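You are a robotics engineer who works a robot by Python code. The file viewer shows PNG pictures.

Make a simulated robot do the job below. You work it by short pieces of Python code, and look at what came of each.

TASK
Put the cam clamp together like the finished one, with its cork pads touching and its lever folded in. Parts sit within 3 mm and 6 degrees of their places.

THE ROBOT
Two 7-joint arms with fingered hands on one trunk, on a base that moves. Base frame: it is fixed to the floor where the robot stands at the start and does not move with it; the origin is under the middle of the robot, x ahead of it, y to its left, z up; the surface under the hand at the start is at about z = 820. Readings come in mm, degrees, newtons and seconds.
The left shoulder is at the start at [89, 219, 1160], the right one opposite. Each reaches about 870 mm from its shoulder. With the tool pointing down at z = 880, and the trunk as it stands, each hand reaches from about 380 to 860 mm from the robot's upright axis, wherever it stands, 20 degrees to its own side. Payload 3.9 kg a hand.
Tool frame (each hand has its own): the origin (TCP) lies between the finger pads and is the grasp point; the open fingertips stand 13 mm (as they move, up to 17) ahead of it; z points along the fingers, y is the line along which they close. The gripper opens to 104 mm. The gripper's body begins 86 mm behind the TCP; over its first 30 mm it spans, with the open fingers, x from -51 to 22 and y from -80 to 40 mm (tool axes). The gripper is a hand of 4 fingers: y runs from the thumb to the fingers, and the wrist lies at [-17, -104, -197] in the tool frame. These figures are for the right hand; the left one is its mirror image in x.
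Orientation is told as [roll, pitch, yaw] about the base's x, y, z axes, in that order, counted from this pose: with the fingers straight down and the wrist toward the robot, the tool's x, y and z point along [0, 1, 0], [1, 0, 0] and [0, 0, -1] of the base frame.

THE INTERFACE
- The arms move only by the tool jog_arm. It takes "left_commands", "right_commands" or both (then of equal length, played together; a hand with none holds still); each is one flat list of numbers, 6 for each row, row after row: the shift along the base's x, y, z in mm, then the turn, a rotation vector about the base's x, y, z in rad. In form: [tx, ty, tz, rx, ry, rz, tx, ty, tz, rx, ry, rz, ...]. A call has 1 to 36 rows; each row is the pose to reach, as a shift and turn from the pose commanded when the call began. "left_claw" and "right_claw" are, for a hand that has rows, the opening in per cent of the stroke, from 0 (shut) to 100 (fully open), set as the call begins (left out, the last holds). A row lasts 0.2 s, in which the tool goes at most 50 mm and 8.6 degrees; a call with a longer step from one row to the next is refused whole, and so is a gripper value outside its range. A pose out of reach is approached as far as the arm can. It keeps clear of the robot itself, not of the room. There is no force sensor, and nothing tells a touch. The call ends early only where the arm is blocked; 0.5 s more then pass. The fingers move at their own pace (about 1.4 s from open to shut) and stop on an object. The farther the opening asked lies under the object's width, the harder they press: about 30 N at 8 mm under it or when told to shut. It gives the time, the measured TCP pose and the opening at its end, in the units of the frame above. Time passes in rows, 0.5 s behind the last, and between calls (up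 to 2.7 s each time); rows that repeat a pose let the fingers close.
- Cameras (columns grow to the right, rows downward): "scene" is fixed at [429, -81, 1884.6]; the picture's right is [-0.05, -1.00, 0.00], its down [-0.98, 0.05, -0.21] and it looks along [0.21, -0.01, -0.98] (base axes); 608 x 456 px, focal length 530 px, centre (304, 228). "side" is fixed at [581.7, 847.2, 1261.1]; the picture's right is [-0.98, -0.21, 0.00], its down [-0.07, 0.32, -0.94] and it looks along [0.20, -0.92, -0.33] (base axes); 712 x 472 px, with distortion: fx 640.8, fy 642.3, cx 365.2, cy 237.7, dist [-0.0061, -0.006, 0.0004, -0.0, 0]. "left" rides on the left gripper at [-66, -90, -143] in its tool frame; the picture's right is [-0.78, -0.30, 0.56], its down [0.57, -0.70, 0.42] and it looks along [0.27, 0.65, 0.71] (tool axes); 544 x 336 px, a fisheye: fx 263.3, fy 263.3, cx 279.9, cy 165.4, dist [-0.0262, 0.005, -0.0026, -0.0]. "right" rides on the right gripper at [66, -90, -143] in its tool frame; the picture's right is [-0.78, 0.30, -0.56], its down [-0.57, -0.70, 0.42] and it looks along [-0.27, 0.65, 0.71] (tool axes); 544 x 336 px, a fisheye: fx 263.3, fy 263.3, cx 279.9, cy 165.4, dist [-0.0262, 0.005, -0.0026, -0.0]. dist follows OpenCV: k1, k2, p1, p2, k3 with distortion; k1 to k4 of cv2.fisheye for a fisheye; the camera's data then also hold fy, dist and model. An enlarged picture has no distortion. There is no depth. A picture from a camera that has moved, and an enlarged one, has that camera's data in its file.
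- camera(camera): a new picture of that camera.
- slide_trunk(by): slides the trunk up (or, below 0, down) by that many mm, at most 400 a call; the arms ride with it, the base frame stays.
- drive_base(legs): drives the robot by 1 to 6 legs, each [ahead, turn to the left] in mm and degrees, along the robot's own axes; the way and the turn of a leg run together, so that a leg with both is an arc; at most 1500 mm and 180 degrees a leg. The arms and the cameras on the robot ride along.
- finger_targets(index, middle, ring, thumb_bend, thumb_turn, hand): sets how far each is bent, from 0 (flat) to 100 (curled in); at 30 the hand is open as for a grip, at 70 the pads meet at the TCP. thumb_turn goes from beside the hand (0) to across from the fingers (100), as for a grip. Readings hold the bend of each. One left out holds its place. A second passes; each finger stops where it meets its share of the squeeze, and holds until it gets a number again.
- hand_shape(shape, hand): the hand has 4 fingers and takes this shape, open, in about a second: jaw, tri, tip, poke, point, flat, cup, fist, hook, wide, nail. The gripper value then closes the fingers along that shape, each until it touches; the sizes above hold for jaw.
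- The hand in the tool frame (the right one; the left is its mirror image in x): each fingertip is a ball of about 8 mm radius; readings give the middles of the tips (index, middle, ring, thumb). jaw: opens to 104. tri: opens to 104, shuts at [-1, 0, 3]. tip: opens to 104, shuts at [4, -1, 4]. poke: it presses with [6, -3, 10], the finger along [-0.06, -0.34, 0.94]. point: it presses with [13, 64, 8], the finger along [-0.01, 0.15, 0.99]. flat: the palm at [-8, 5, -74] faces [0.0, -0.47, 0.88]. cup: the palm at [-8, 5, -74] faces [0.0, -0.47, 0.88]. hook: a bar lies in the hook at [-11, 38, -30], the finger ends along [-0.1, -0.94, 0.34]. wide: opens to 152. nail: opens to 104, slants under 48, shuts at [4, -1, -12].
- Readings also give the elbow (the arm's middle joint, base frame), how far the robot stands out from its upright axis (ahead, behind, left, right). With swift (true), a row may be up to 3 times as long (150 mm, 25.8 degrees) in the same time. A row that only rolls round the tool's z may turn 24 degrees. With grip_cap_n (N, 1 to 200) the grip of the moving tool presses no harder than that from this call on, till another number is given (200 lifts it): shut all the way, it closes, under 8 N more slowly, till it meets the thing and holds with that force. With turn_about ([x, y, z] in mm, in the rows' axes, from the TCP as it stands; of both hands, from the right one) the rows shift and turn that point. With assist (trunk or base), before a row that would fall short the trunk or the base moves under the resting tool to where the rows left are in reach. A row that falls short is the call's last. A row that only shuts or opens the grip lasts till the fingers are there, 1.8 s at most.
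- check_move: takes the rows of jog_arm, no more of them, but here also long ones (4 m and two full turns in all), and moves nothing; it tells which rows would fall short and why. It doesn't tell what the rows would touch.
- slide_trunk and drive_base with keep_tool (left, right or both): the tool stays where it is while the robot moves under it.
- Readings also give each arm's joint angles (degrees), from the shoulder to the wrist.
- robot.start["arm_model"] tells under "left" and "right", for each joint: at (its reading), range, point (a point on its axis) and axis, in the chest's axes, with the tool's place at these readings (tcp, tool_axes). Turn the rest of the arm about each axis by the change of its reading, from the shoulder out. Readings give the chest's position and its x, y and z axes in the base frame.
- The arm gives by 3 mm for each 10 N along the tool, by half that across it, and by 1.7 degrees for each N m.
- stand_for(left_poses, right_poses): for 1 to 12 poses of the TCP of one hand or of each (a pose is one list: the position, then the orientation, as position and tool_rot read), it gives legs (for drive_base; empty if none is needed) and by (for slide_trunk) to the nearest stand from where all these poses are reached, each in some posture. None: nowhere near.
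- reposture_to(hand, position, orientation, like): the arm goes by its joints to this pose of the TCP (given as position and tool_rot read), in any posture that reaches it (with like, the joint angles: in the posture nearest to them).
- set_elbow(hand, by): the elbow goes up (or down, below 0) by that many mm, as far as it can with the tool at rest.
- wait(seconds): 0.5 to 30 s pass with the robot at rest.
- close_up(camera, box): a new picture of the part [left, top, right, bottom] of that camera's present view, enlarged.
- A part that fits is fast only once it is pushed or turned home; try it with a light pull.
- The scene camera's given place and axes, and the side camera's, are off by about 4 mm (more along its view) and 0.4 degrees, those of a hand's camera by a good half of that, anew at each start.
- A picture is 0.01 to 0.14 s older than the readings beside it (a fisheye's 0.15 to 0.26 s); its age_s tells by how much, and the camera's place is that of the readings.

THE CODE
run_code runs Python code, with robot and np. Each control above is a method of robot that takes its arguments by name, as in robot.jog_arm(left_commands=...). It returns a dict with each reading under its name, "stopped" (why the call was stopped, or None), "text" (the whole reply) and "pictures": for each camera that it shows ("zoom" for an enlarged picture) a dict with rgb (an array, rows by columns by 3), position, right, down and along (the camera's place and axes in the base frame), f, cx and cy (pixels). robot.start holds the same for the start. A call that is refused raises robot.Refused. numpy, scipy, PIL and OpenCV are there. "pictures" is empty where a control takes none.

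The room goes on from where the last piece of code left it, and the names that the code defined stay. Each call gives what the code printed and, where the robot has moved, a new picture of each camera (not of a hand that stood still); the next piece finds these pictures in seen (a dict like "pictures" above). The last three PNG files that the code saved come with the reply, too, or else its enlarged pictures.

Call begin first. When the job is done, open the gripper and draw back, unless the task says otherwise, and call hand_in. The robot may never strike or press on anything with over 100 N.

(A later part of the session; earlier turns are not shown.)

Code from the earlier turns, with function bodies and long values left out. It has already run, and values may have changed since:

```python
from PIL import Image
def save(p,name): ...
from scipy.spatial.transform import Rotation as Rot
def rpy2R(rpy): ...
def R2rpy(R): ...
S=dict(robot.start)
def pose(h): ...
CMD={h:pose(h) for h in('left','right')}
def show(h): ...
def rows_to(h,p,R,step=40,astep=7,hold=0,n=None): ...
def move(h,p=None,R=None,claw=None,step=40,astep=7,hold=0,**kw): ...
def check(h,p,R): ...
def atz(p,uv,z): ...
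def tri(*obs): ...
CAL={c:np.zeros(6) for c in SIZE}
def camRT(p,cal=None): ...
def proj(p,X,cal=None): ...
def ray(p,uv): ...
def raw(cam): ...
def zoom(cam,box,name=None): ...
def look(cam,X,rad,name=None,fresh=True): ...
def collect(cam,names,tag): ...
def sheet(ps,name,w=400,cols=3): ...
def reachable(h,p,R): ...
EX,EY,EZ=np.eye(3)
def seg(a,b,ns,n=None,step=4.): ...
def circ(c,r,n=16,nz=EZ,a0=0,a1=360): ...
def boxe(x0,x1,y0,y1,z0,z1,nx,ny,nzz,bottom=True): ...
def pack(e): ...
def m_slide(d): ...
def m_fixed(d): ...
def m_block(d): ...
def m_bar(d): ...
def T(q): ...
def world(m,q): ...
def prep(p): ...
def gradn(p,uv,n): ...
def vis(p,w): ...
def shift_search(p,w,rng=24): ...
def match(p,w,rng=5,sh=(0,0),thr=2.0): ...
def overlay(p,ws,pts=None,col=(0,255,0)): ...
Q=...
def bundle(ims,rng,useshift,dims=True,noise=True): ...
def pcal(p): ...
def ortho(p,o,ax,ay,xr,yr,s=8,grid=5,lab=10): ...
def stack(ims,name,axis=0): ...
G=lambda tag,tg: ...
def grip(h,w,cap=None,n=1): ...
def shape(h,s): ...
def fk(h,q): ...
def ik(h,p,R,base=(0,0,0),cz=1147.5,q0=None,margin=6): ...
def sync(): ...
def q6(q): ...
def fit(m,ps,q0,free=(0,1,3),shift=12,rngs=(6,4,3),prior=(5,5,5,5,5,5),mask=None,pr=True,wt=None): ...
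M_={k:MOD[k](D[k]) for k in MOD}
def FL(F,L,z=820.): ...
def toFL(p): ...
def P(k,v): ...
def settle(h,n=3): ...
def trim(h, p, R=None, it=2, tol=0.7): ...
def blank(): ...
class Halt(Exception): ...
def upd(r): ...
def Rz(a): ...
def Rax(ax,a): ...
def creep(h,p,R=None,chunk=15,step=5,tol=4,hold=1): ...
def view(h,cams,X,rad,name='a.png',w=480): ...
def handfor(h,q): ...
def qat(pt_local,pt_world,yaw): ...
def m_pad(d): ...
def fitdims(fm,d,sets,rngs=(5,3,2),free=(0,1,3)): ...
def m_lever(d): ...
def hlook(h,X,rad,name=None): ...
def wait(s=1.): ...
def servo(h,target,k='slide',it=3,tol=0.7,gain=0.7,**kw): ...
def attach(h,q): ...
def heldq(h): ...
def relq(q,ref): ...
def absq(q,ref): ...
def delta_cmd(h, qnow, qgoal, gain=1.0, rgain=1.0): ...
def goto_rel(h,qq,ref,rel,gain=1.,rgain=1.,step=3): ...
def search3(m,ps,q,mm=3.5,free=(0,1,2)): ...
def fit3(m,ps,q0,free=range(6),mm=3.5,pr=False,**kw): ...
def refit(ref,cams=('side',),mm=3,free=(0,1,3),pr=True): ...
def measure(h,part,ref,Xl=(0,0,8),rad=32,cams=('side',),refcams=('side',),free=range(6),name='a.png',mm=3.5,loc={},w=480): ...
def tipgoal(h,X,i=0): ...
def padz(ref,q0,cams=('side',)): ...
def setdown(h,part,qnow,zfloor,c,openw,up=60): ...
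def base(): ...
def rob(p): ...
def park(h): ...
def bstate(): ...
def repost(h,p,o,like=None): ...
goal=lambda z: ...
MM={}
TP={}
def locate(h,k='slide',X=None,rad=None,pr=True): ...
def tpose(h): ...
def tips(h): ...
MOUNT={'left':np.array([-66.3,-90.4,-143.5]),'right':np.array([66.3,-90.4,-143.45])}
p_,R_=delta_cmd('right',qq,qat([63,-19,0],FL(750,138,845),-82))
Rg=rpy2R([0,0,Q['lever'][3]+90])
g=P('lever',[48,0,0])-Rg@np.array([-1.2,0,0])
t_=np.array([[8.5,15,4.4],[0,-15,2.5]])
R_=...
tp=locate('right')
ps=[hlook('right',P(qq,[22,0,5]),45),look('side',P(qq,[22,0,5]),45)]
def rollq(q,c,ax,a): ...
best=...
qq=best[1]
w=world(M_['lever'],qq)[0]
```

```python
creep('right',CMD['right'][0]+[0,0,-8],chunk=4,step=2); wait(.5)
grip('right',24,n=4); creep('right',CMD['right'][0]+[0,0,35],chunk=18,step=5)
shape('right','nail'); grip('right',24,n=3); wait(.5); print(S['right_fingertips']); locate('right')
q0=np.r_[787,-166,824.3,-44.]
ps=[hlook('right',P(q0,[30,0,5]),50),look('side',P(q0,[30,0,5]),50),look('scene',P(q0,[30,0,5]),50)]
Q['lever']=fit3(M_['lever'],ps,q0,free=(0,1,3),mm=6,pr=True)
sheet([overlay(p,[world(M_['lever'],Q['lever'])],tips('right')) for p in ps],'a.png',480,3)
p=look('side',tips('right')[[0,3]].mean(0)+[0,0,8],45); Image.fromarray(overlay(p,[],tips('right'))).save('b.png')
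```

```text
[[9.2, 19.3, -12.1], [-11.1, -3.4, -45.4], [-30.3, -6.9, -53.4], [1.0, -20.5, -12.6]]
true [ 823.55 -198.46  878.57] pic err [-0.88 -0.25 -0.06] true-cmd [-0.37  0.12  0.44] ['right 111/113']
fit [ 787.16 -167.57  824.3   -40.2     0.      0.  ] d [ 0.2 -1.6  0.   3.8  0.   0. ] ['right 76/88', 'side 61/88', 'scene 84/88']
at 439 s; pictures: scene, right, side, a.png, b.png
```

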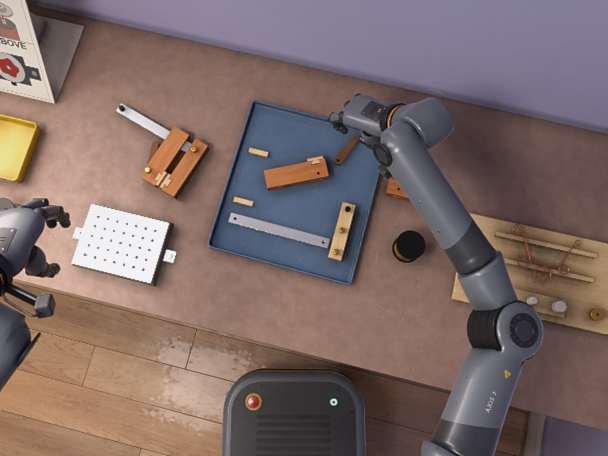

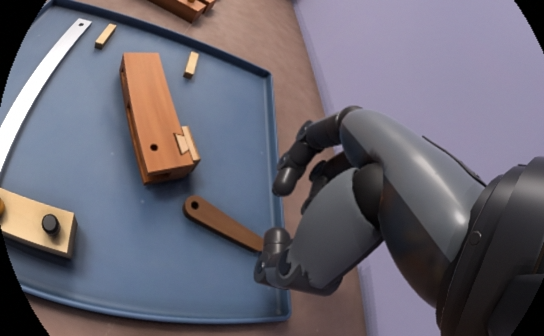

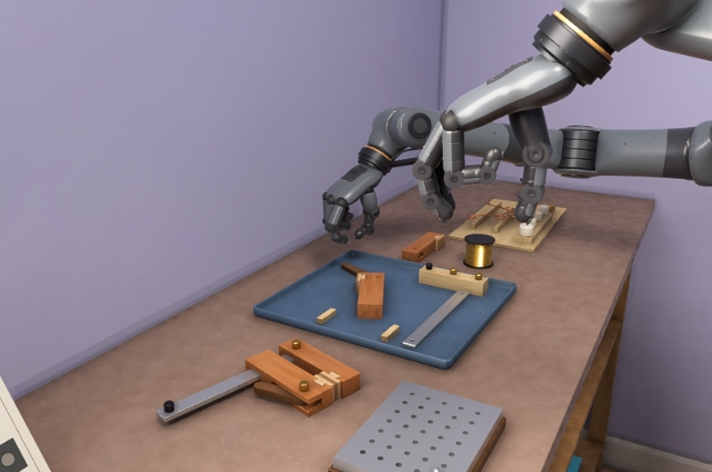

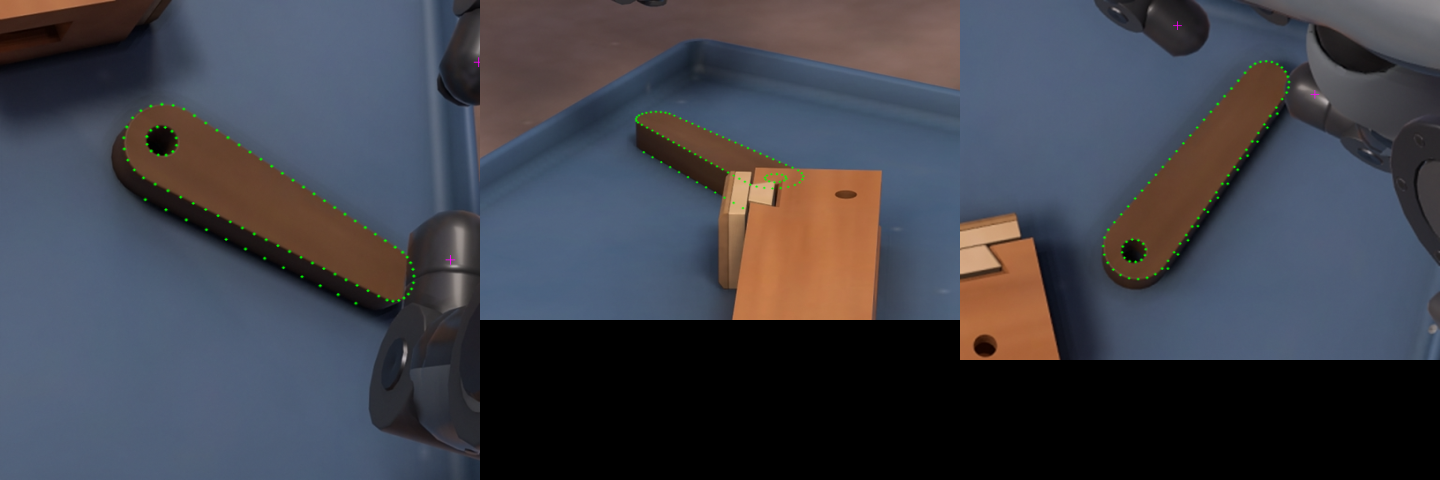

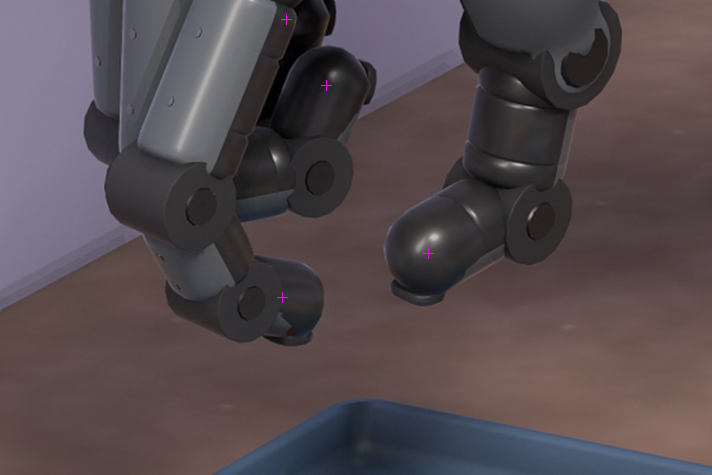

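```python
Rg=rpy2R([0,0,Q['lever'][3]+90-10]); g=P('lever',[44,0,0])-Rg@np.array([5,-0.5,0]); g[2]=824.3-2.6; print(g)
move('right',g+[0,0,40],Rg,step=6,astep=2); assert reachable('right',g,Rg)
creep('right',g+[0,0,14],chunk=13,step=4); wait(.5); tp=locate('right')
creep('right',CMD['right'][0]+(g-tp)+[0,0,3],chunk=6,step=3); wait(.5); tp=locate('right'); print(tips('right'),S['right_fingertips'])
ps=[hlook('right',P('lever',[36,0,5]),45),look('side',P('lever',[44,0,8]),45),look('scene',P('lever',[40,0,5]),55)]
sheet([overlay(p,[],tips('right')) for p in ps],'a.png',500,3)
```

```text
[ 824.35 -199.49  821.7 ]
true [ 822.95 -198.93  836.08] pic err [ 1.23  1.78 -0.36] true-cmd [-1.4   0.56  0.38] ['right 112/113']
true [ 825.29 -199.02  824.68] pic err [ 0.15  0.46 -0.22] true-cmd [-0.46  1.03  0.35] ['right 111/113']
[[ 834.22 -179.63  836.83]
 [ 829.84 -209.88  870.04]
 [ 839.47 -226.88  877.97]
 [ 808.05 -212.57  837.85]] [[9.2, 19.3, -12.1], [-11.1, -3.4, -45.4], [-30.3, -6.9, -53.4], [0.7, -21.9, -13.2]]
at 445 s; pictures: scene, right, side, a.png
```

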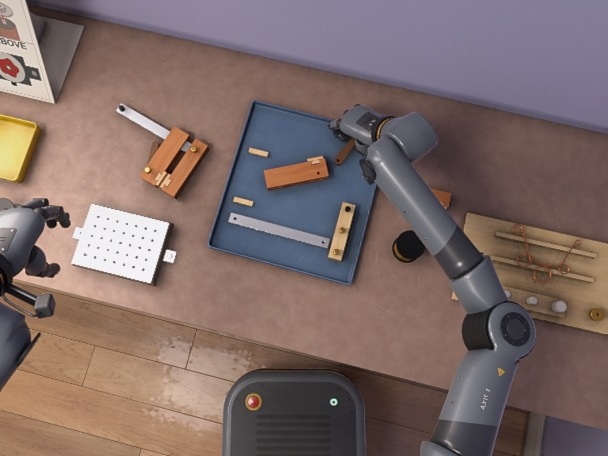

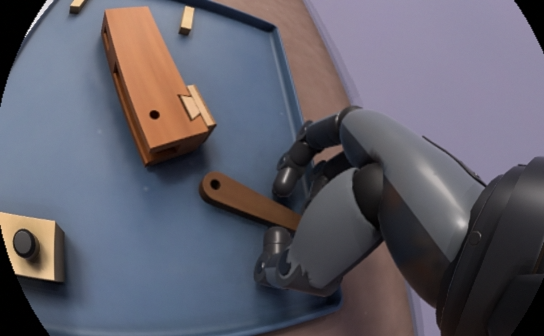

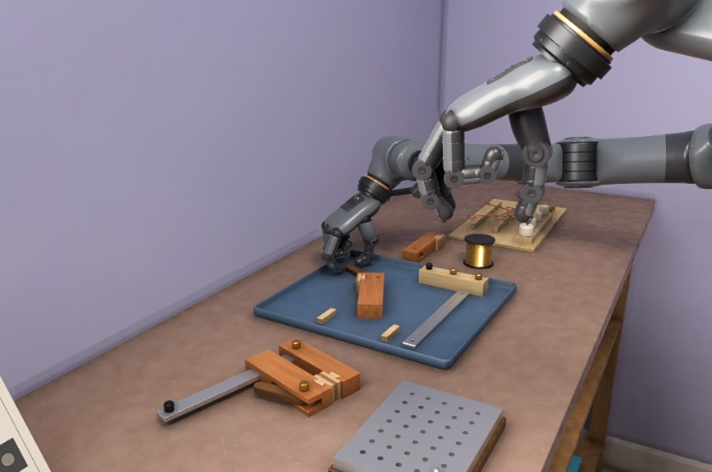

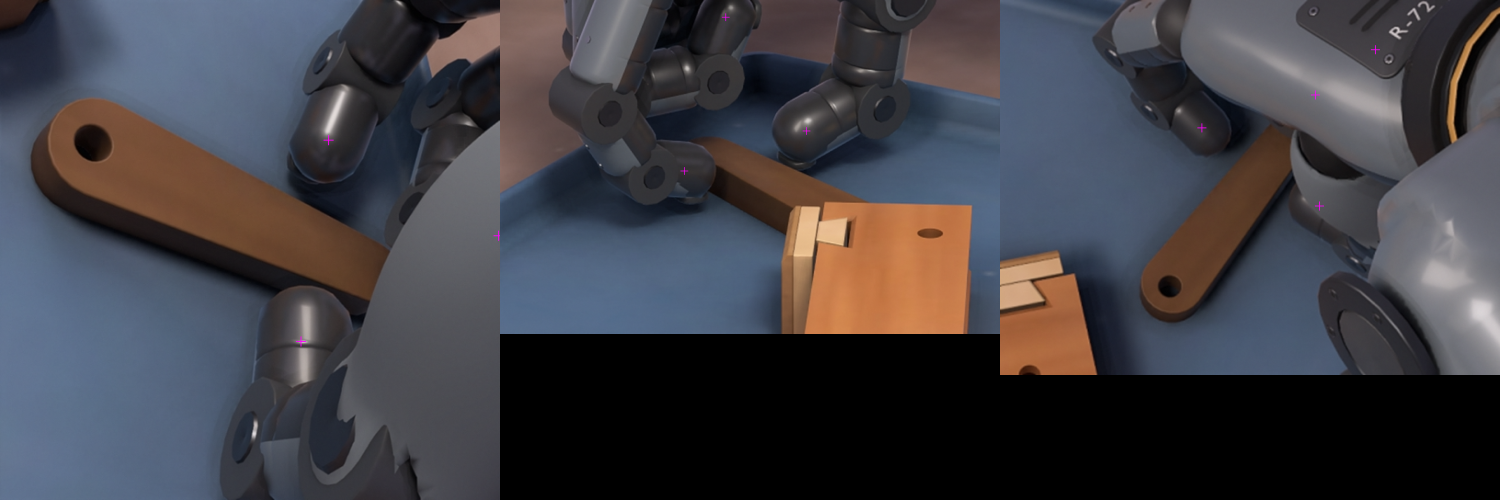

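```python
for i in range(3):
    move('right',CMD['right'][0]+([-0.7,-0.3,-1.5] if i==0 else [0,0,-1.3]),hold=1); wait(.5); tp=locate('right'); print(S['right_fingertips'][0],S['right_fingertips'][3])
    if TP['right'][0][2]>1.2: break
grip('right',0,cap=5); wait(.5); print(S['right_grip_width'],S['right_fingertips']); locate('right')
attach('right',Q['lever'])
qq=measure('right','lever','slide',Xl=(22,0,5),rad=45,refcams=(),name=None); print(qq)
creep('right',CMD['right'][0]+[0,0,12],chunk=12,step=4)
qq=measure('right','lever','slide',Xl=(22,0,5),rad=45,refcams=()); print(qq)
```

```text
true [ 824.25 -199.8   823.3 ] pic err [0.43 0.27 0.91] true-cmd [-0.81  0.55  0.47] ['right 111/113']
[9.2, 19.3, -12.1] [0.7, -21.9, -13.2]
true [ 824.1  -199.89  822.25] pic err [ 0.1  -0.59  0.26] true-cmd [-0.96  0.46  0.72] ['right 111/113']
[9.2, 19.3, -12.1] [0.7, -21.9, -13.2]
true [ 824.63 -199.54  820.91] pic err [0.58 0.74 0.25] true-cmd [-0.42  0.81  0.69] ['right 111/113']
[9.2, 19.3, -12.1] [0.7, -21.9, -13.2]
10.0 [[8.0, 10.7, -11.8], [-10.9, -3.5, -54.4], [-29.8, -5.8, -61.0], [0.0, -16.1, -14.0]]
true [ 824.63 -199.56  820.9 ] pic err [0.6  0.65 0.26] true-cmd [-0.43  0.8   0.68] ['right 111/113']
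rel [159.15  -8.95  -0.03  46.16  -0.49  -0.01] slip [-3.8 -4.9 -0.1  5.  -0.5 -0. ] w 9.3 ['right 63/88', 'side 52/88']
[ 783.39 -172.46  824.37  -35.16   -0.49   -0.01]
rel [159.37  -8.68  11.32  46.33  -0.76  -0.64] slip [-0.  -0.1 -0.6  0.2 -0.3 -0.5] w 9.3 ['right 64/88', 'side 74/88']
[ 783.69 -172.64  835.72  -34.99   -0.76   -0.64]
at 452 s; pictures: scene, right, side, a.png
```

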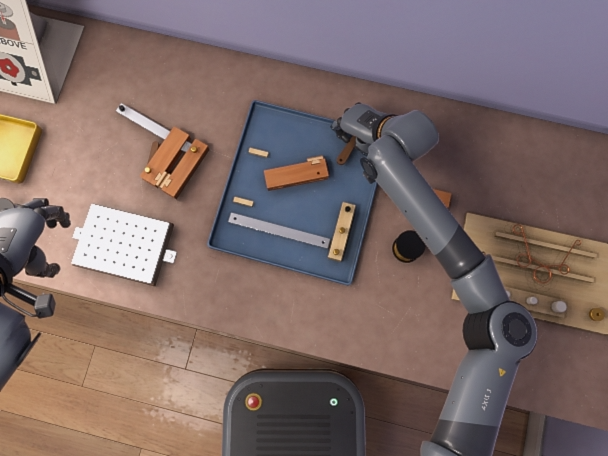

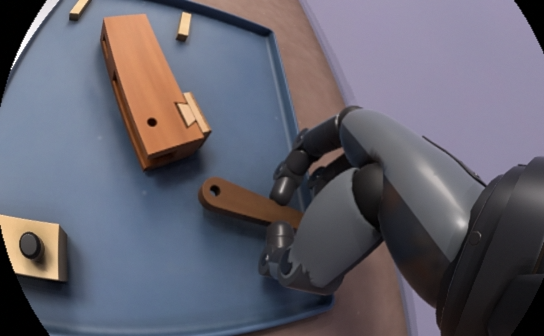

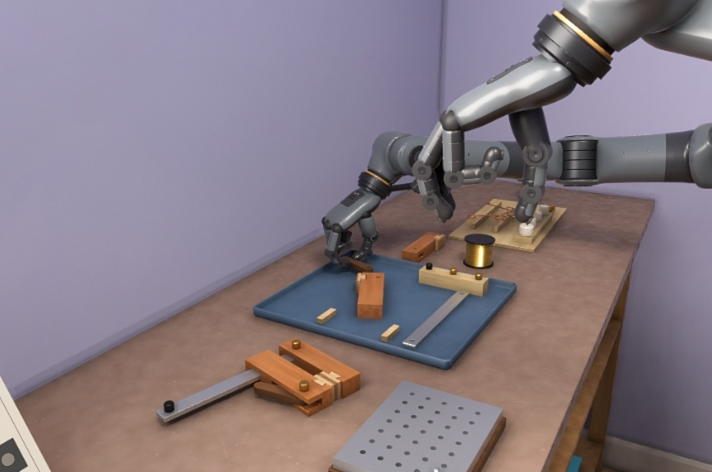

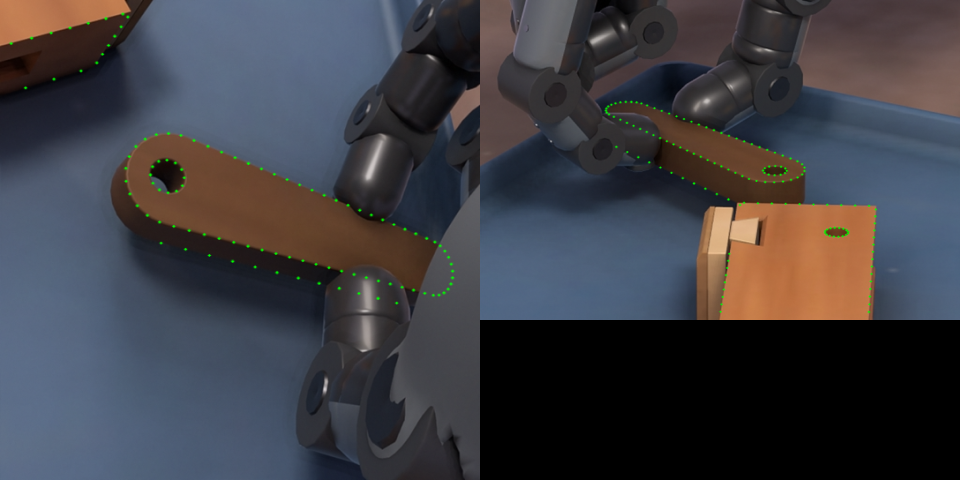

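```python
HX,HY=107.83,-27.61
lg=lambda y,z,th=-35: absq([HX,y,z,th],Q['slide'])
creep('right',CMD['right'][0]+[0,0,28],chunk=14,step=5)
ph,Rh=handfor('right',lg(-51,40))
assert reachable('right',ph,Rh)
move('right',ph,Rh,step=6,astep=3,hold=1); print(S['right_joint angles'],S['right_elbow'])
qq=measure('right','lever','slide',Xl=(20,0,5),rad=42,name=None)
p_,R_=delta_cmd('right',qq,lg(-51,18)); creep('right',p_,R_,chunk=11,step=4)
qq=measure('right','lever','slide',Xl=(20,0,5),rad=42)
p=look('side',P(qq,[40,0,10]),80,'b.png')
```

```text
[63.0, 43.5, -58.8, 106.0, 38.9, -106.3, 101.5] [417.8, -394.9, 985.1]
rel [109.15 -49.52  39.86 -37.33   1.67  -0.93] slip [ 2.  -0.7 -0.6 -2.4  1.6 -0.7] w 9.2 ['right 66/88', 'side 74/88']
rel [106.89 -50.99  17.69 -34.99  -0.24   0.12] slip [-0.1  0.1  0.2  0.  -0.1  0. ] w 9.2 ['right 67/88', 'side 72/88']
at 464 s; pictures: scene, right, side, a.png, b.png
```

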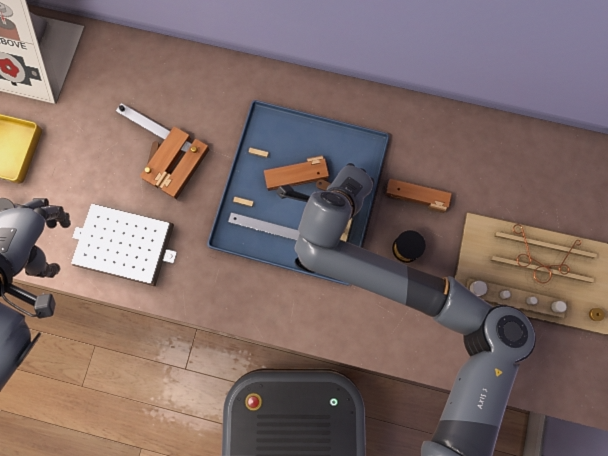

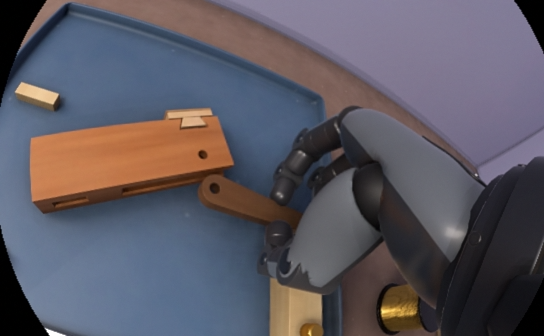

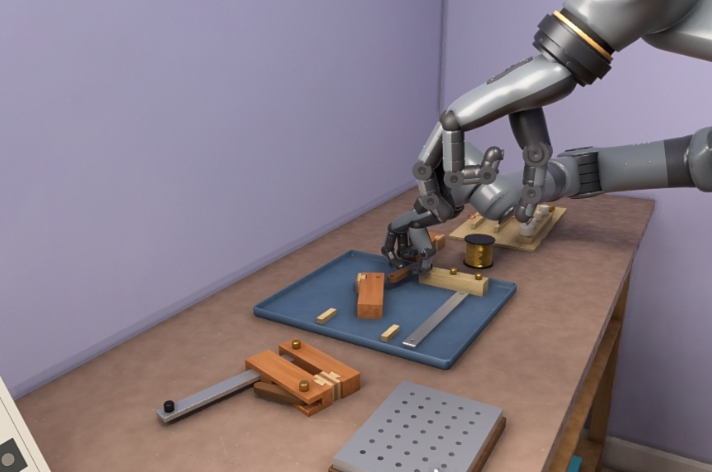

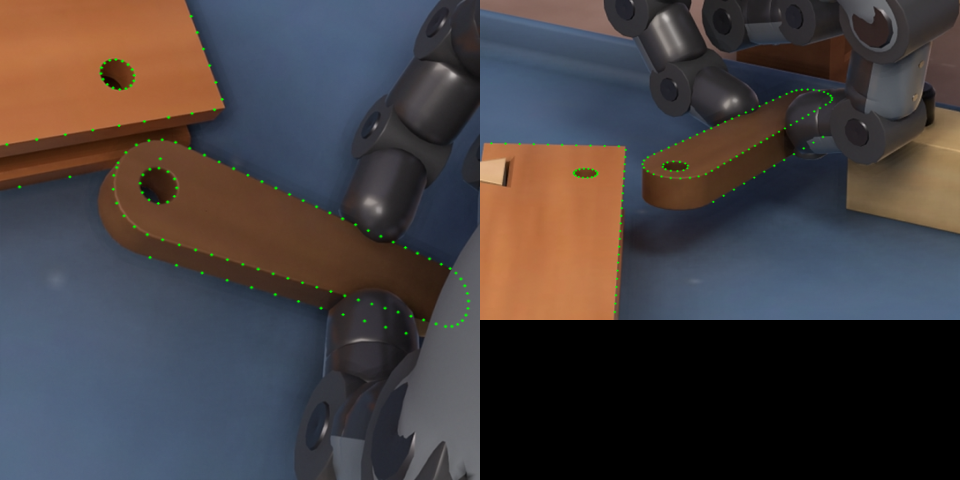

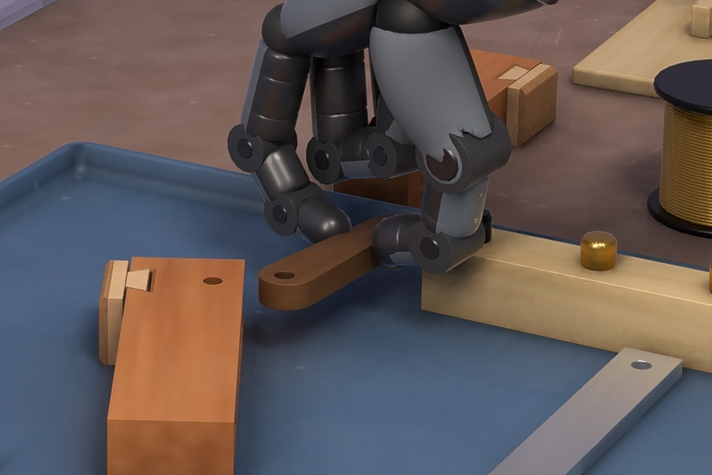

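```python
ML=dict(Xl=(16,0,5),rad=36)
p_,R_=delta_cmd('right',qq,lg(-49.5,7.3)); creep('right',p_,R_,chunk=6,step=3)
qq=measure('right','lever','slide',name=None,**ML)
goto_rel('right',qq,'slide',[HX,-47.5,7.3,-35],rgain=0.7,step=2); qq=measure('right','lever','slide',**ML)
R_,t_=T(Q['slide']); p=hlook('right',P('slide',[100,-37,12]),32)
Image.fromarray(ortho(p,t_+R_@[0,-37.62,0],R_[:,0],EZ,(70,130),(-3,28),14,grid=1,lab=5)).save('b.png')
```

```text
rel [107.96 -52.54   8.06 -33.22  -0.33   0.37] slip [-1.7  0.5  0.5  1.8 -0.2  0.2] w 9.2 ['right 61/73', 'side 69/88']
rel [108.01 -46.24   7.25 -34.25   0.15   0.26] slip [ 0.  -0.1 -0.3  0.2  0.1  0.3] w 9.2 ['right 61/74', 'side 68/88']
at 467 s; pictures: scene, right, side, a.png, b.png
```

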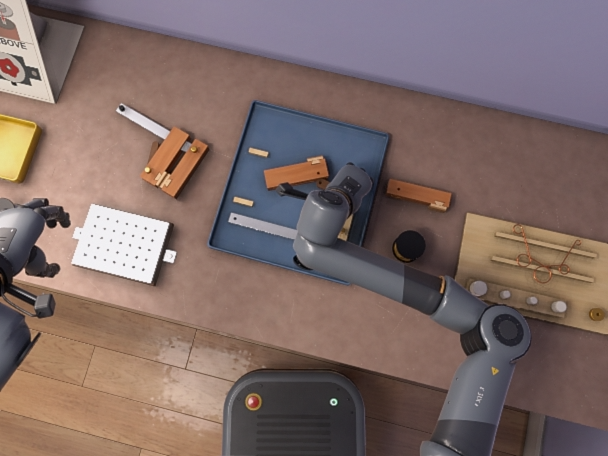

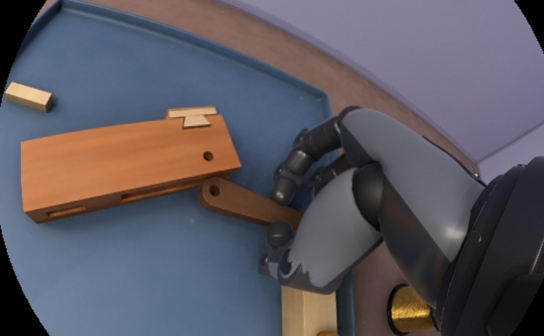

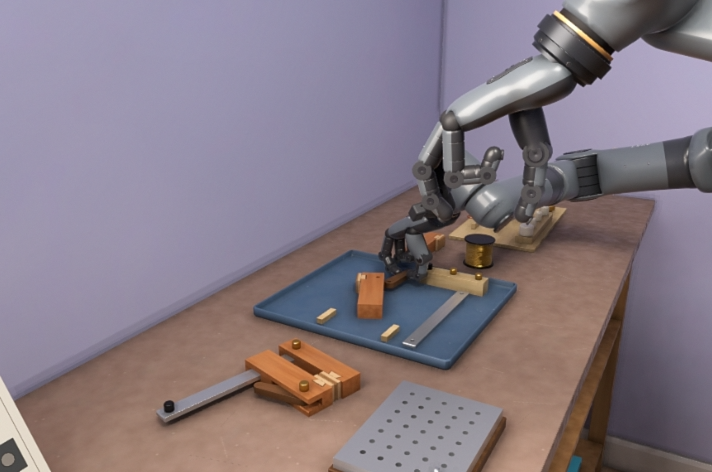

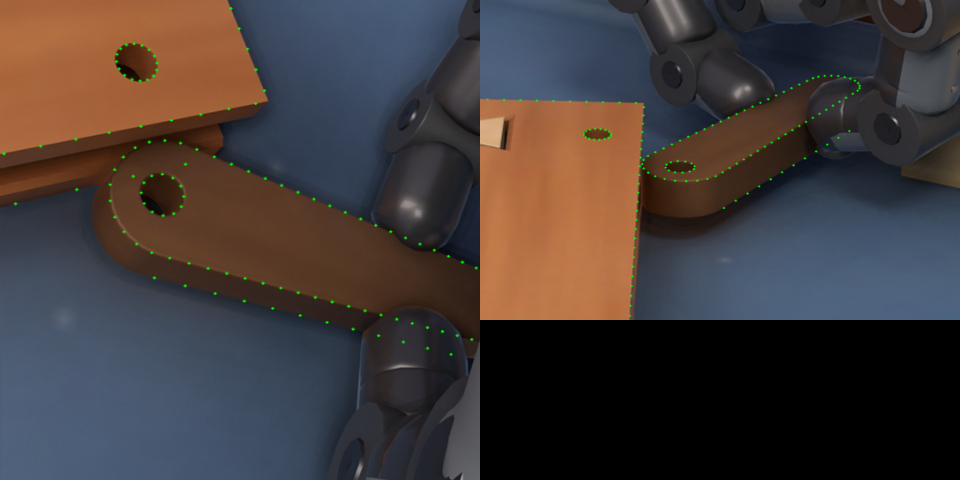

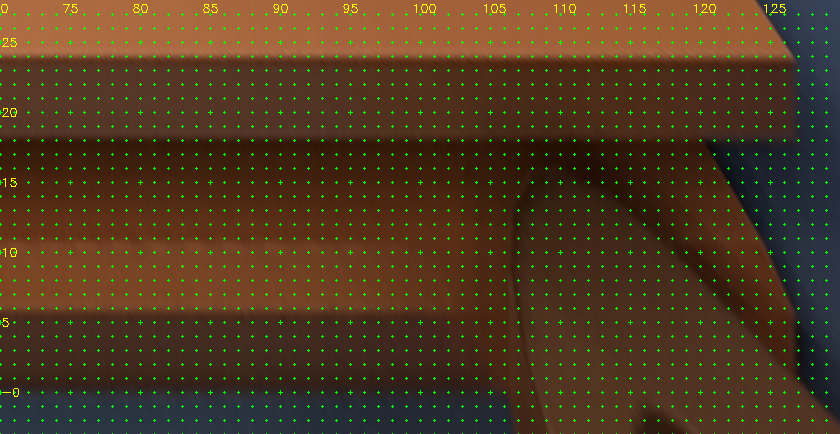

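```python
def lever_mask_model():
    m=M_['lever']; return m
for y in(-41,-35,-30):
    goto_rel('right',qq,'slide',[HX,y,7.45,-35],rgain=0.5,step=2); qq=measure('right','lever','slide',Xl=(26,0,5),rad=42,mm=2.5,name='a.png')
    rq=relq(qq,Q['slide'])
    if abs(rq[1]-y)>2.5: break
```

```text
rel [107.98 -40.7    7.62 -34.64   0.09  -0.3 ] slip [-0.2 -0.  -0.4  0.1  0.  -0.7] w 9.2 ['right 51/88', 'side 63/88']
rel [107.13 -35.08   7.46 -34.76   0.25   0.24] slip [ 0.2 -0.   0.4 -0.2  0.1  0.4] w 9.2 ['right 40/88', 'side 47/88']
rel [107.91 -28.46   7.36 -36.22  -0.79  -0.29] slip [ 1.7  0.4 -0.3 -1.4 -1.1 -0.4] w 9.6 ['right 33/88', 'side 41/88']
at 472 s; pictures: scene, right, side, a.png
```

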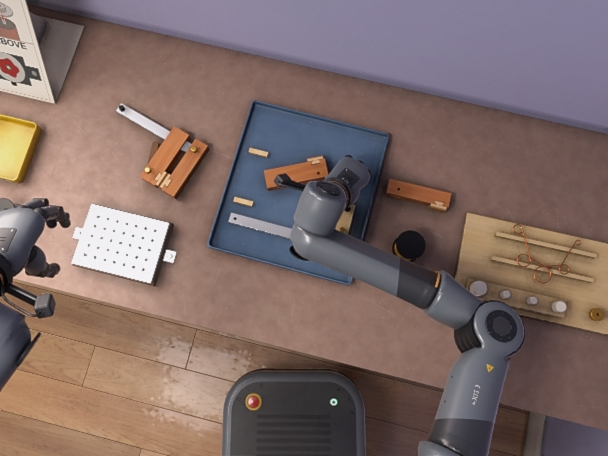

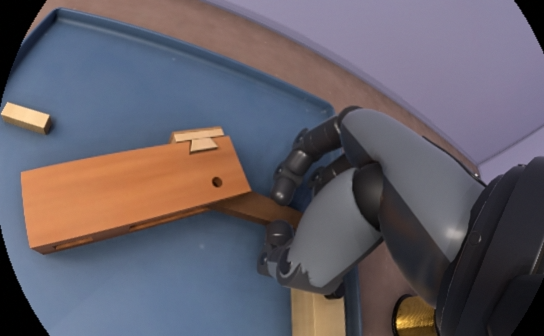

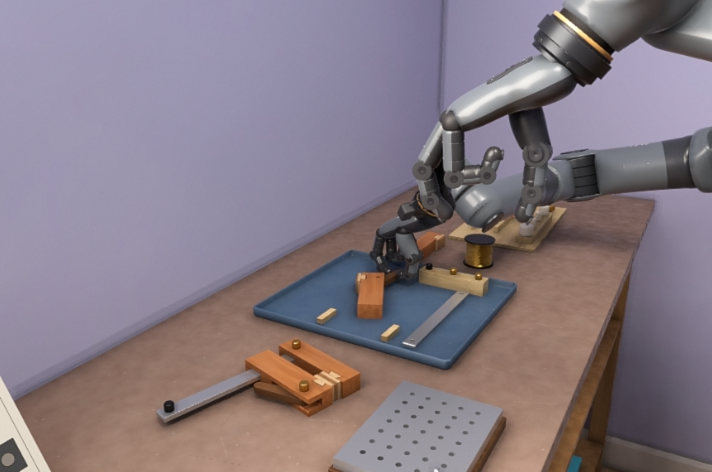

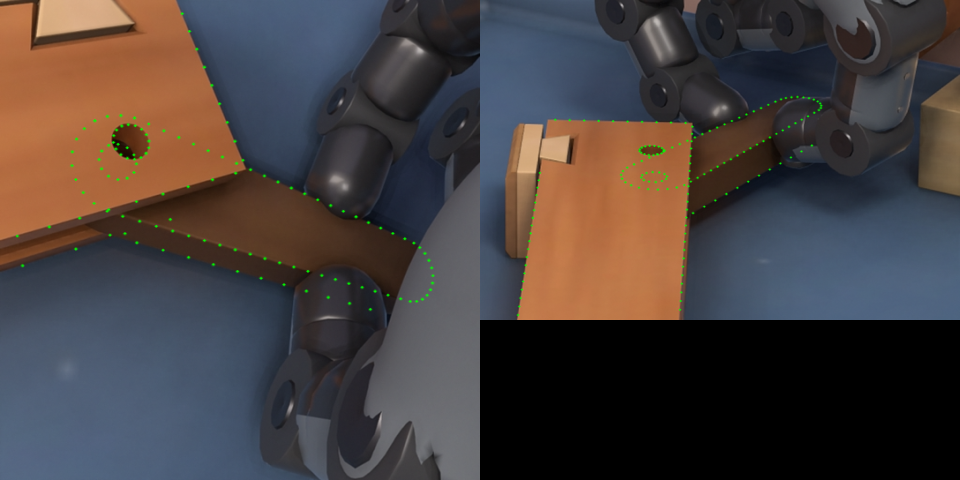

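```python
goto_rel('right',qq,'slide',[HX,HY,7.1,-36],rgain=0.3,step=2); qq=measure('right','lever','slide',Xl=(26,0,5),rad=42,mm=2,name=None)
grip('right',15,n=3); wait(.5); grip('right',24,n=2)
creep('right',CMD['right'][0]+[0,0,45],chunk=15,step=5)
def cam_over(h,X,height,o):
    R=rpy2R(o); M=R@MM[h]; off=R@MOUNT[h]+M@CAL[h][:3]
    return np.array(X)+[0,0,height]-off
o=[0,15,-5]; hole=P('slide',[HX,HY,23.8]); pc=cam_over('right',hole,190,o); print(pc)
assert reachable('right',pc,o)
move('right',pc,o,step=10,astep=3,hold=2); wait(.5); refit('slide',('side','scene')); locate('right')
ps=[hlook('right',P(qq,[26,0,5]),45),look('side',P(qq,[26,0,5]),45),look('scene',P(qq,[26,0,5]),45)]
Q['lever']=fit3(M_['lever'],ps,qq,mm=2.5,pr=True); print(relq(Q['lever'],Q['slide']))
sheet([overlay(p,[world(M_['lever'],Q['lever']),world(M_['slide'],Q['slide'])]) for p in ps],'a.png',480,3)
p=hlook('right',hole,9,'b.png'); print(camRT(p)[1]-hole)
```

```text
rel [108.01 -27.41   7.02 -36.49  -0.7   -0.57] slip [-0.  -0.  -0.1 -0.2  0.2 -0.3] w 9.5 ['right 36/88', 'side 40/88']
[ 799.48 -194.17  876.65]
true [ 799.   -193.95  877.26] pic err [-0.42 -1.11  0.11] true-cmd [-0.49  0.22  0.61] ['right 80/80']
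fit [ 757.98 -125.79  831.61 -117.21    2.01    1.19] d [ 0.6 -1.1  0.2  0.6  2.7  1.8] ['right 50/76', 'side 53/88', 'scene 39/88']
[109.18 -27.01   7.21 -35.89   2.01   1.19]
[ -1.64   0.46 190.2 ]
at 483 s; pictures: scene, right, side, a.png, b.png
```

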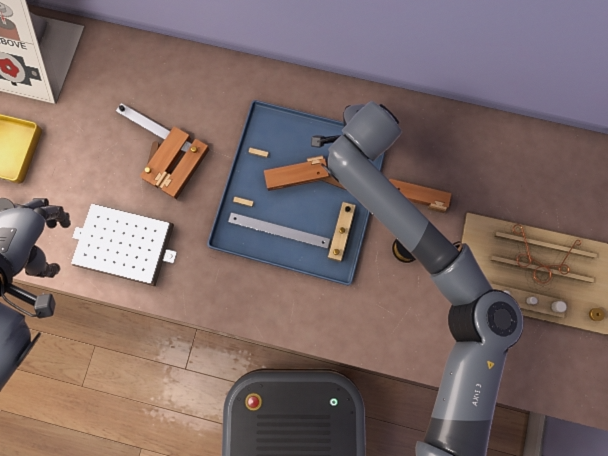

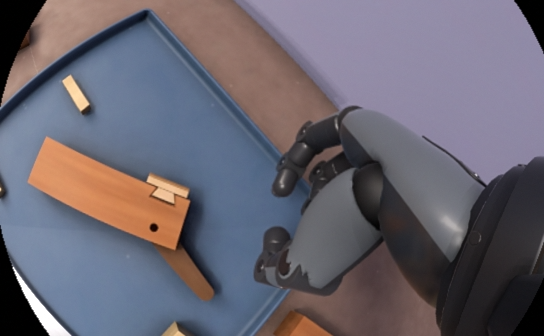

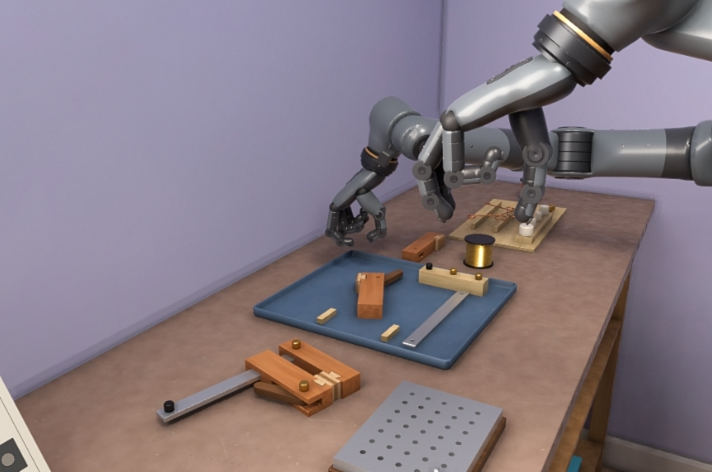

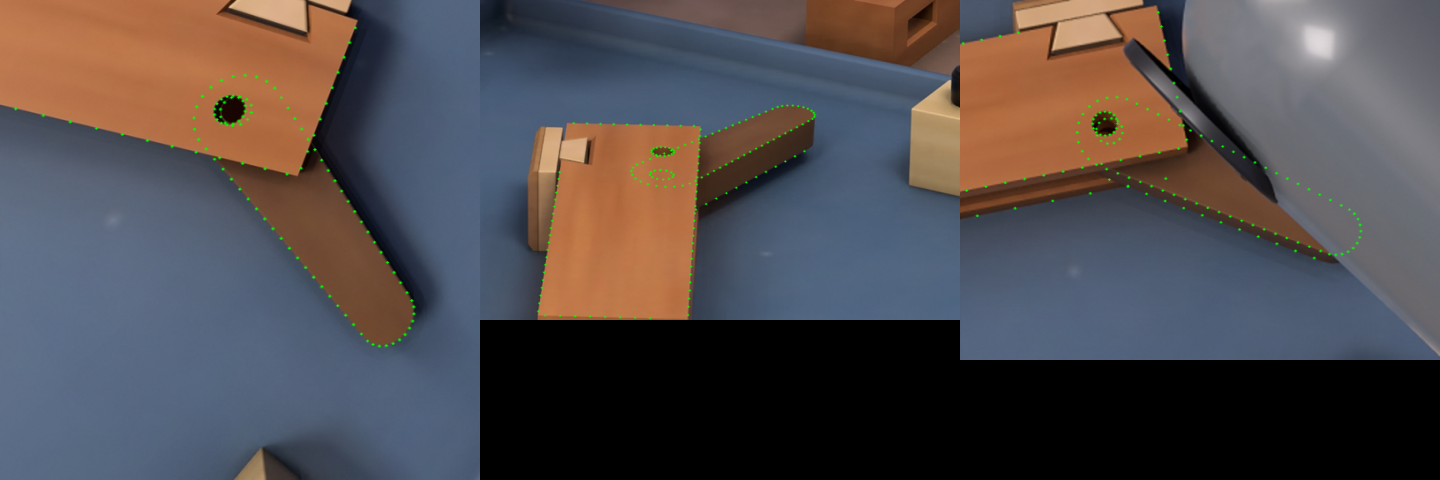

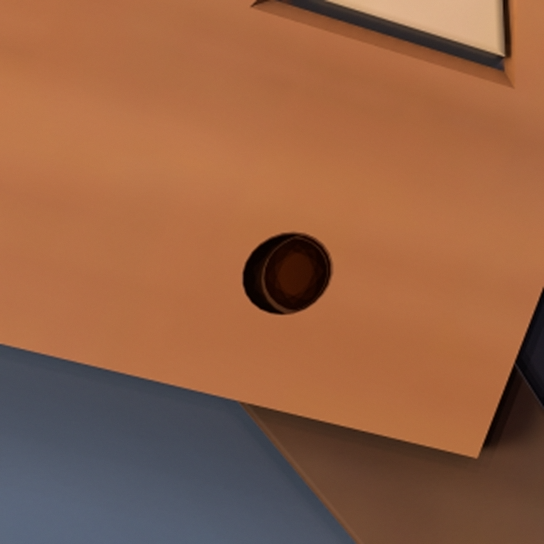

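```python
shape('right','nail'); grip('right',24,n=2)
o=[0,0,57]; pin=P('block',[0,0,23.3])
assert reachable('right',pin+[0,0,70],o)
move('right',[760,-190,920],[0,0,20],step=12,astep=4); move('right',pin+[0,0,60],o,step=12,astep=4,hold=2); wait(.5); print(S['right_joint angles']); locate('right','block')
R_,t_=T(Q['block']); ps=[look('scene',P('block',[0,0,28]),62),hlook('right',P('block',[0,0,28]),62),look('side',P('block',[0,0,28]),62)]
stack([ortho(ps[0],t_+[0,0,33.3],R_[:,0],R_[:,1],(-60,60),(-15,15),10,grid=1,lab=5),ortho(ps[1],t_+[0,0,33.3],R_[:,0],R_[:,1],(-60,60),(-15,15),10,grid=1,lab=5),ortho(ps[2],t_,R_[:,0],EZ,(-60,60),(15,42),10,grid=1,lab=5)],'a.png')
```

```text
[51.5, 66.2, -36.6, 120.6, 87.4, -68.7, 0.8]
true [ 634.71 -165.05  909.29] pic err [ 0.71  1.16 -1.69] true-cmd [-0.35 -0.18  1.39] ['right 79/108']
at 492 s; pictures: scene, right, side, a.png
```

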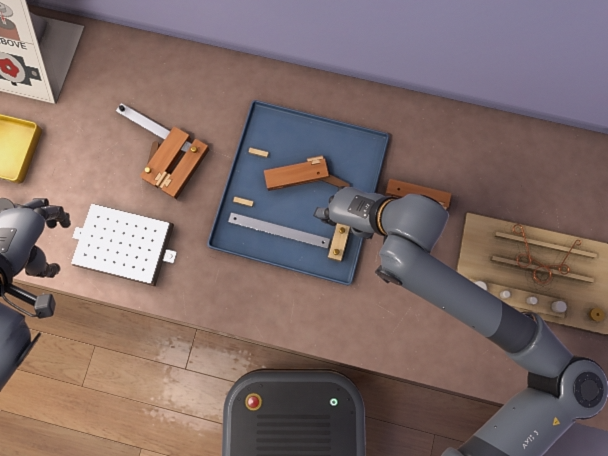

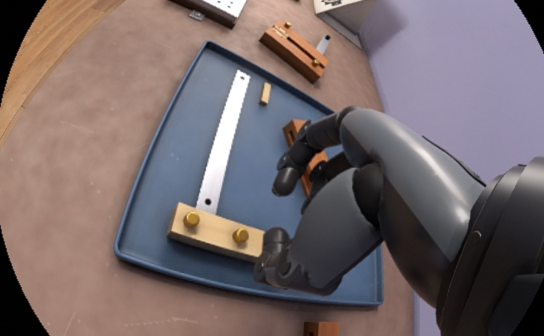

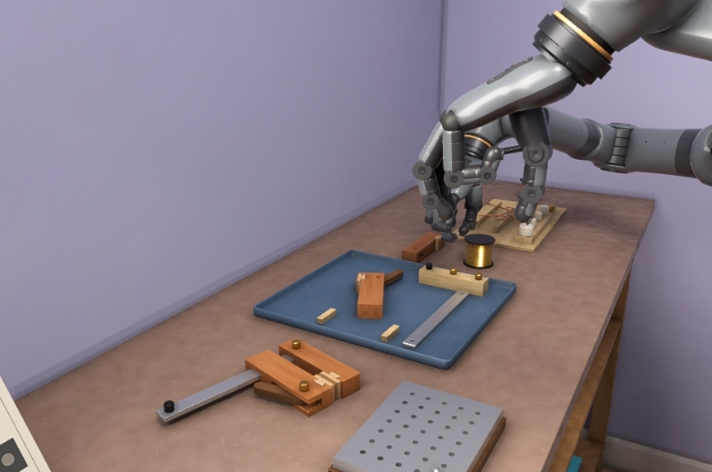

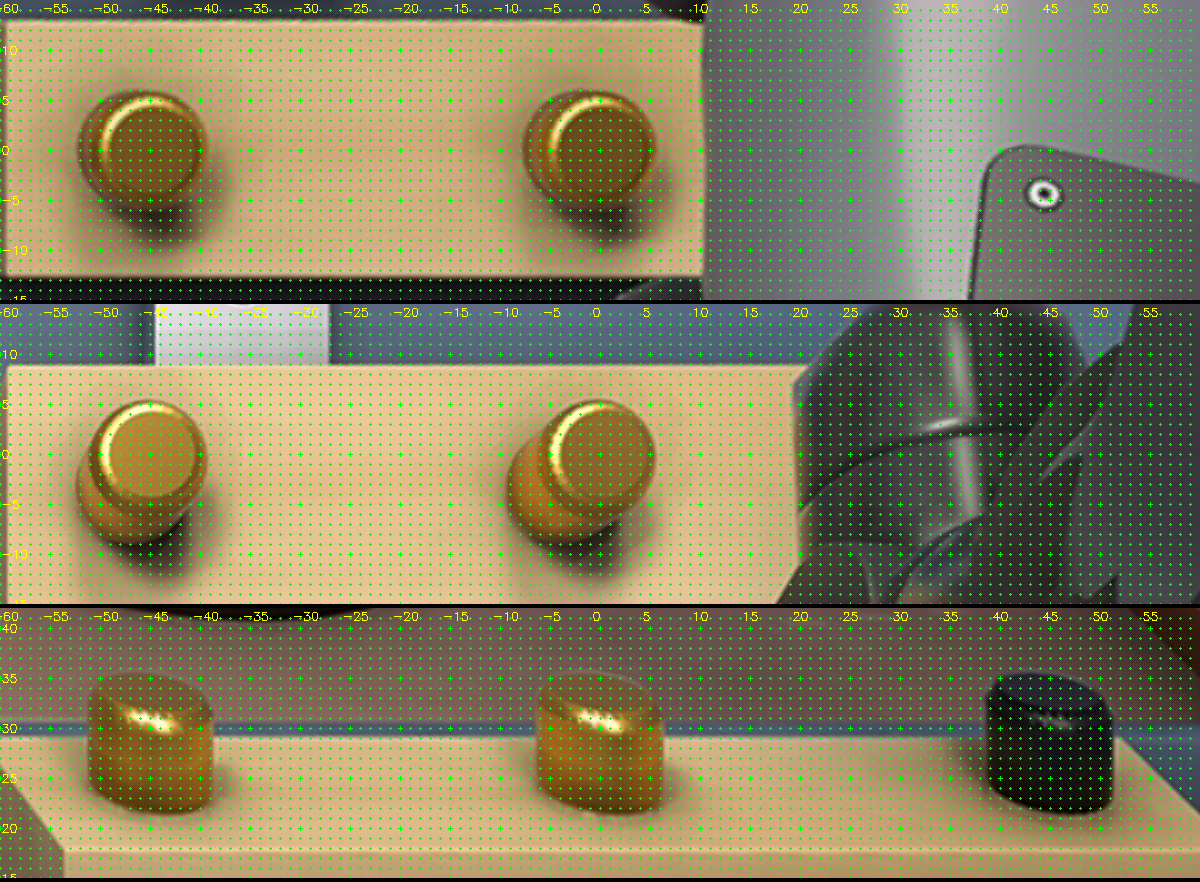

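```python
def pin_approach(h,pinx,o):
    s=1 if h=='right' else -1
    R=rpy2R(o); g=P('block',[pinx,0,23.3])-R@np.array([s*4.3,-1.3,0])+[0,0,-2.9]
    creep(h,g+[0,0,18],R,chunk=22,step=6); wait(.5); tp=locate(h,'block')
    creep(h,CMD[h][0]+(g-tp)+[0,0,3],chunk=8,step=3); wait(.5); tp=locate(h,'block')
    move(h,CMD[h][0]+(g-tp),step=1.5,hold=1); wait(.5); tp=locate(h,'block'); print('err',tp-g,S[h+'_fingertips'][0],S[h+'_fingertips'][3])
    return g
g=pin_approach('right',0,o)
X=P('block',[0,0,30]); ps=[hlook('right',X,28),look('side',X,28),look('scene',X,28)]
grip('right',0,cap=5); wait(.5); print(S['right_grip_width'],S['right_fingertips'])
ps+=[hlook('right',X,28),look('side',X,28),look('scene',X,28)]
sheet(ps,'a.png',420,3)
```

```text
true [ 639.33 -165.76  863.41] pic err [ 0.46  0.26 -0.45] true-cmd [-0.05  0.36  0.4 ] ['right 74/108']
true [ 638.75 -166.65  848.96] pic err [ 0.54  1.28 -1.24] true-cmd [-0.68 -0.16  1.35] ['right 69/108']
true [ 639.1  -166.57  844.79] pic err [ 1.73  0.34 -0.8 ] true-cmd [-0.97 -0.6   1.14] ['right 64/108']
err [-0.29 -0.44 -0.22] [8.9, 18.9, -11.9] [1.0, -20.7, -12.6]
7.9 [[8.2, 9.3, -12.7], [-10.7, -3.2, -53.0], [-30.2, -6.4, -61.2], [0.9, -14.5, -13.3]]
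at 501 s; pictures: scene, right, side, a.png
```

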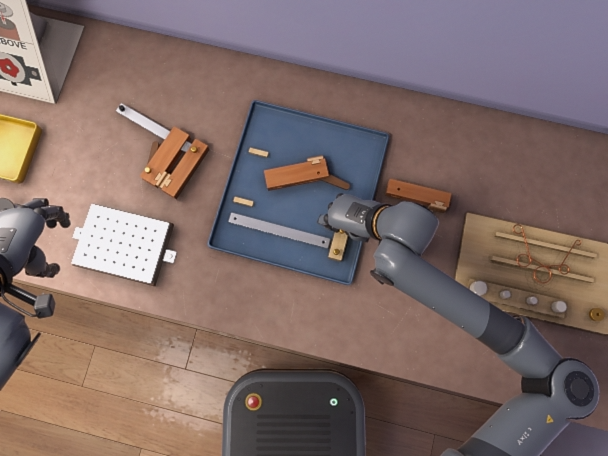

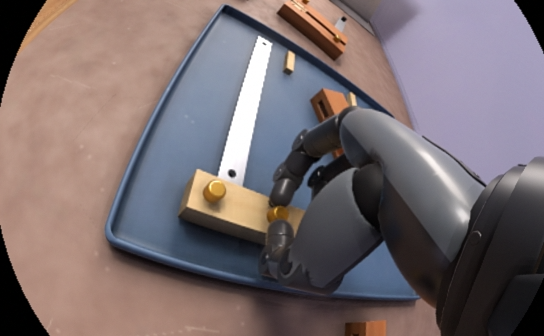

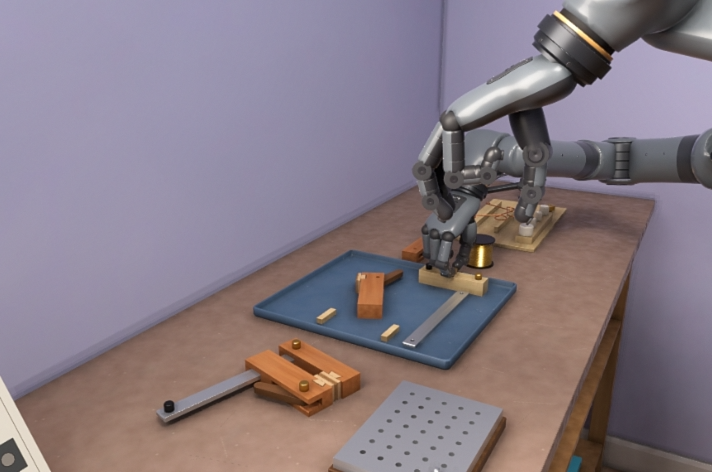

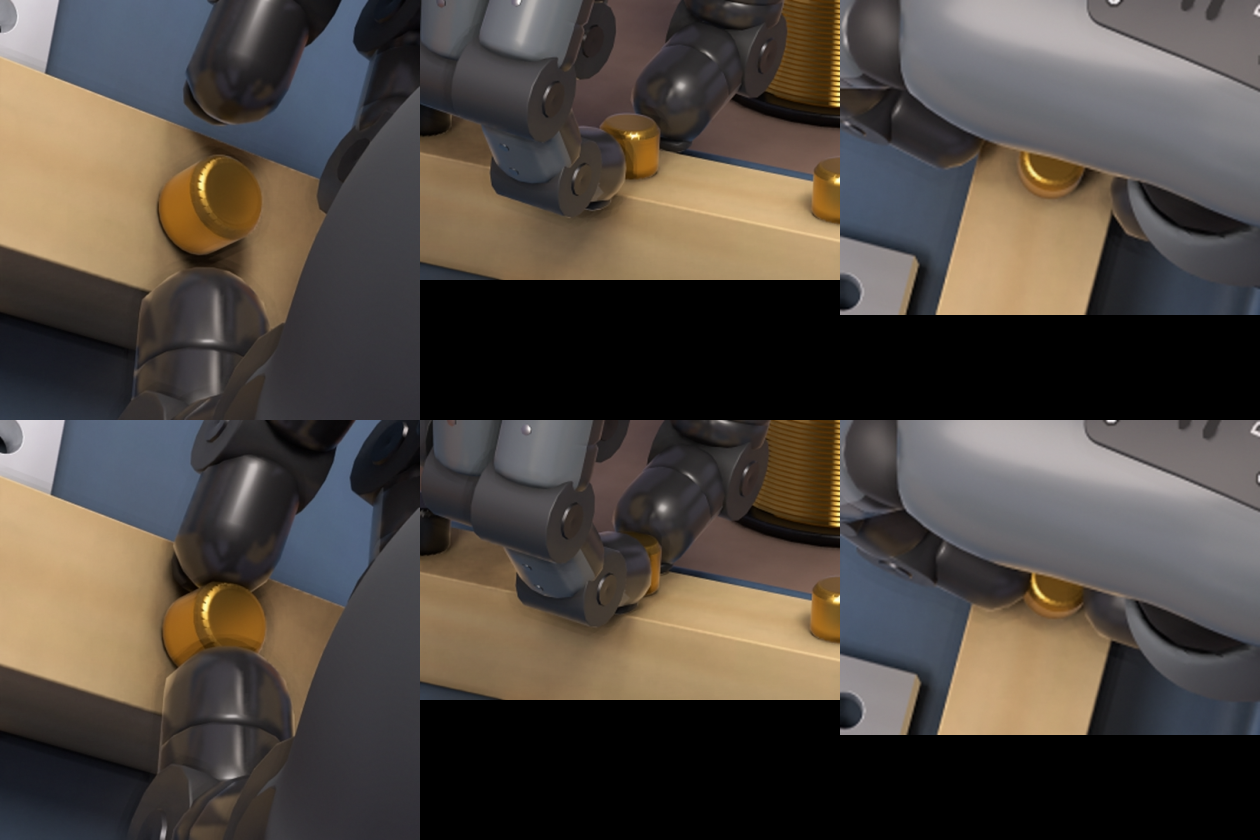

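```python
ims=[]
for dz in(5,7,8,10):
    creep('right',CMD['right'][0]+[0,0,dz],chunk=10,step=2.5); wait(.5)
    X=tpose('right')[0]+tpose('right')[1]@[4.4,-2,6]; ims.append(look('side',X,30)); ims.append(look('right',X,30)); print(S['right_grip_width'])
sheet(ims[::2]+ims[1::2],'a.png',380,4); refit('block',('side',))
```

```text
7.4
7.2
7.2
7.2
   block moved [ 0.23 -0.62  0.  ] yaw 0.02 ['side 92/108']
at 507 s; pictures: scene, right, side, a.png
```

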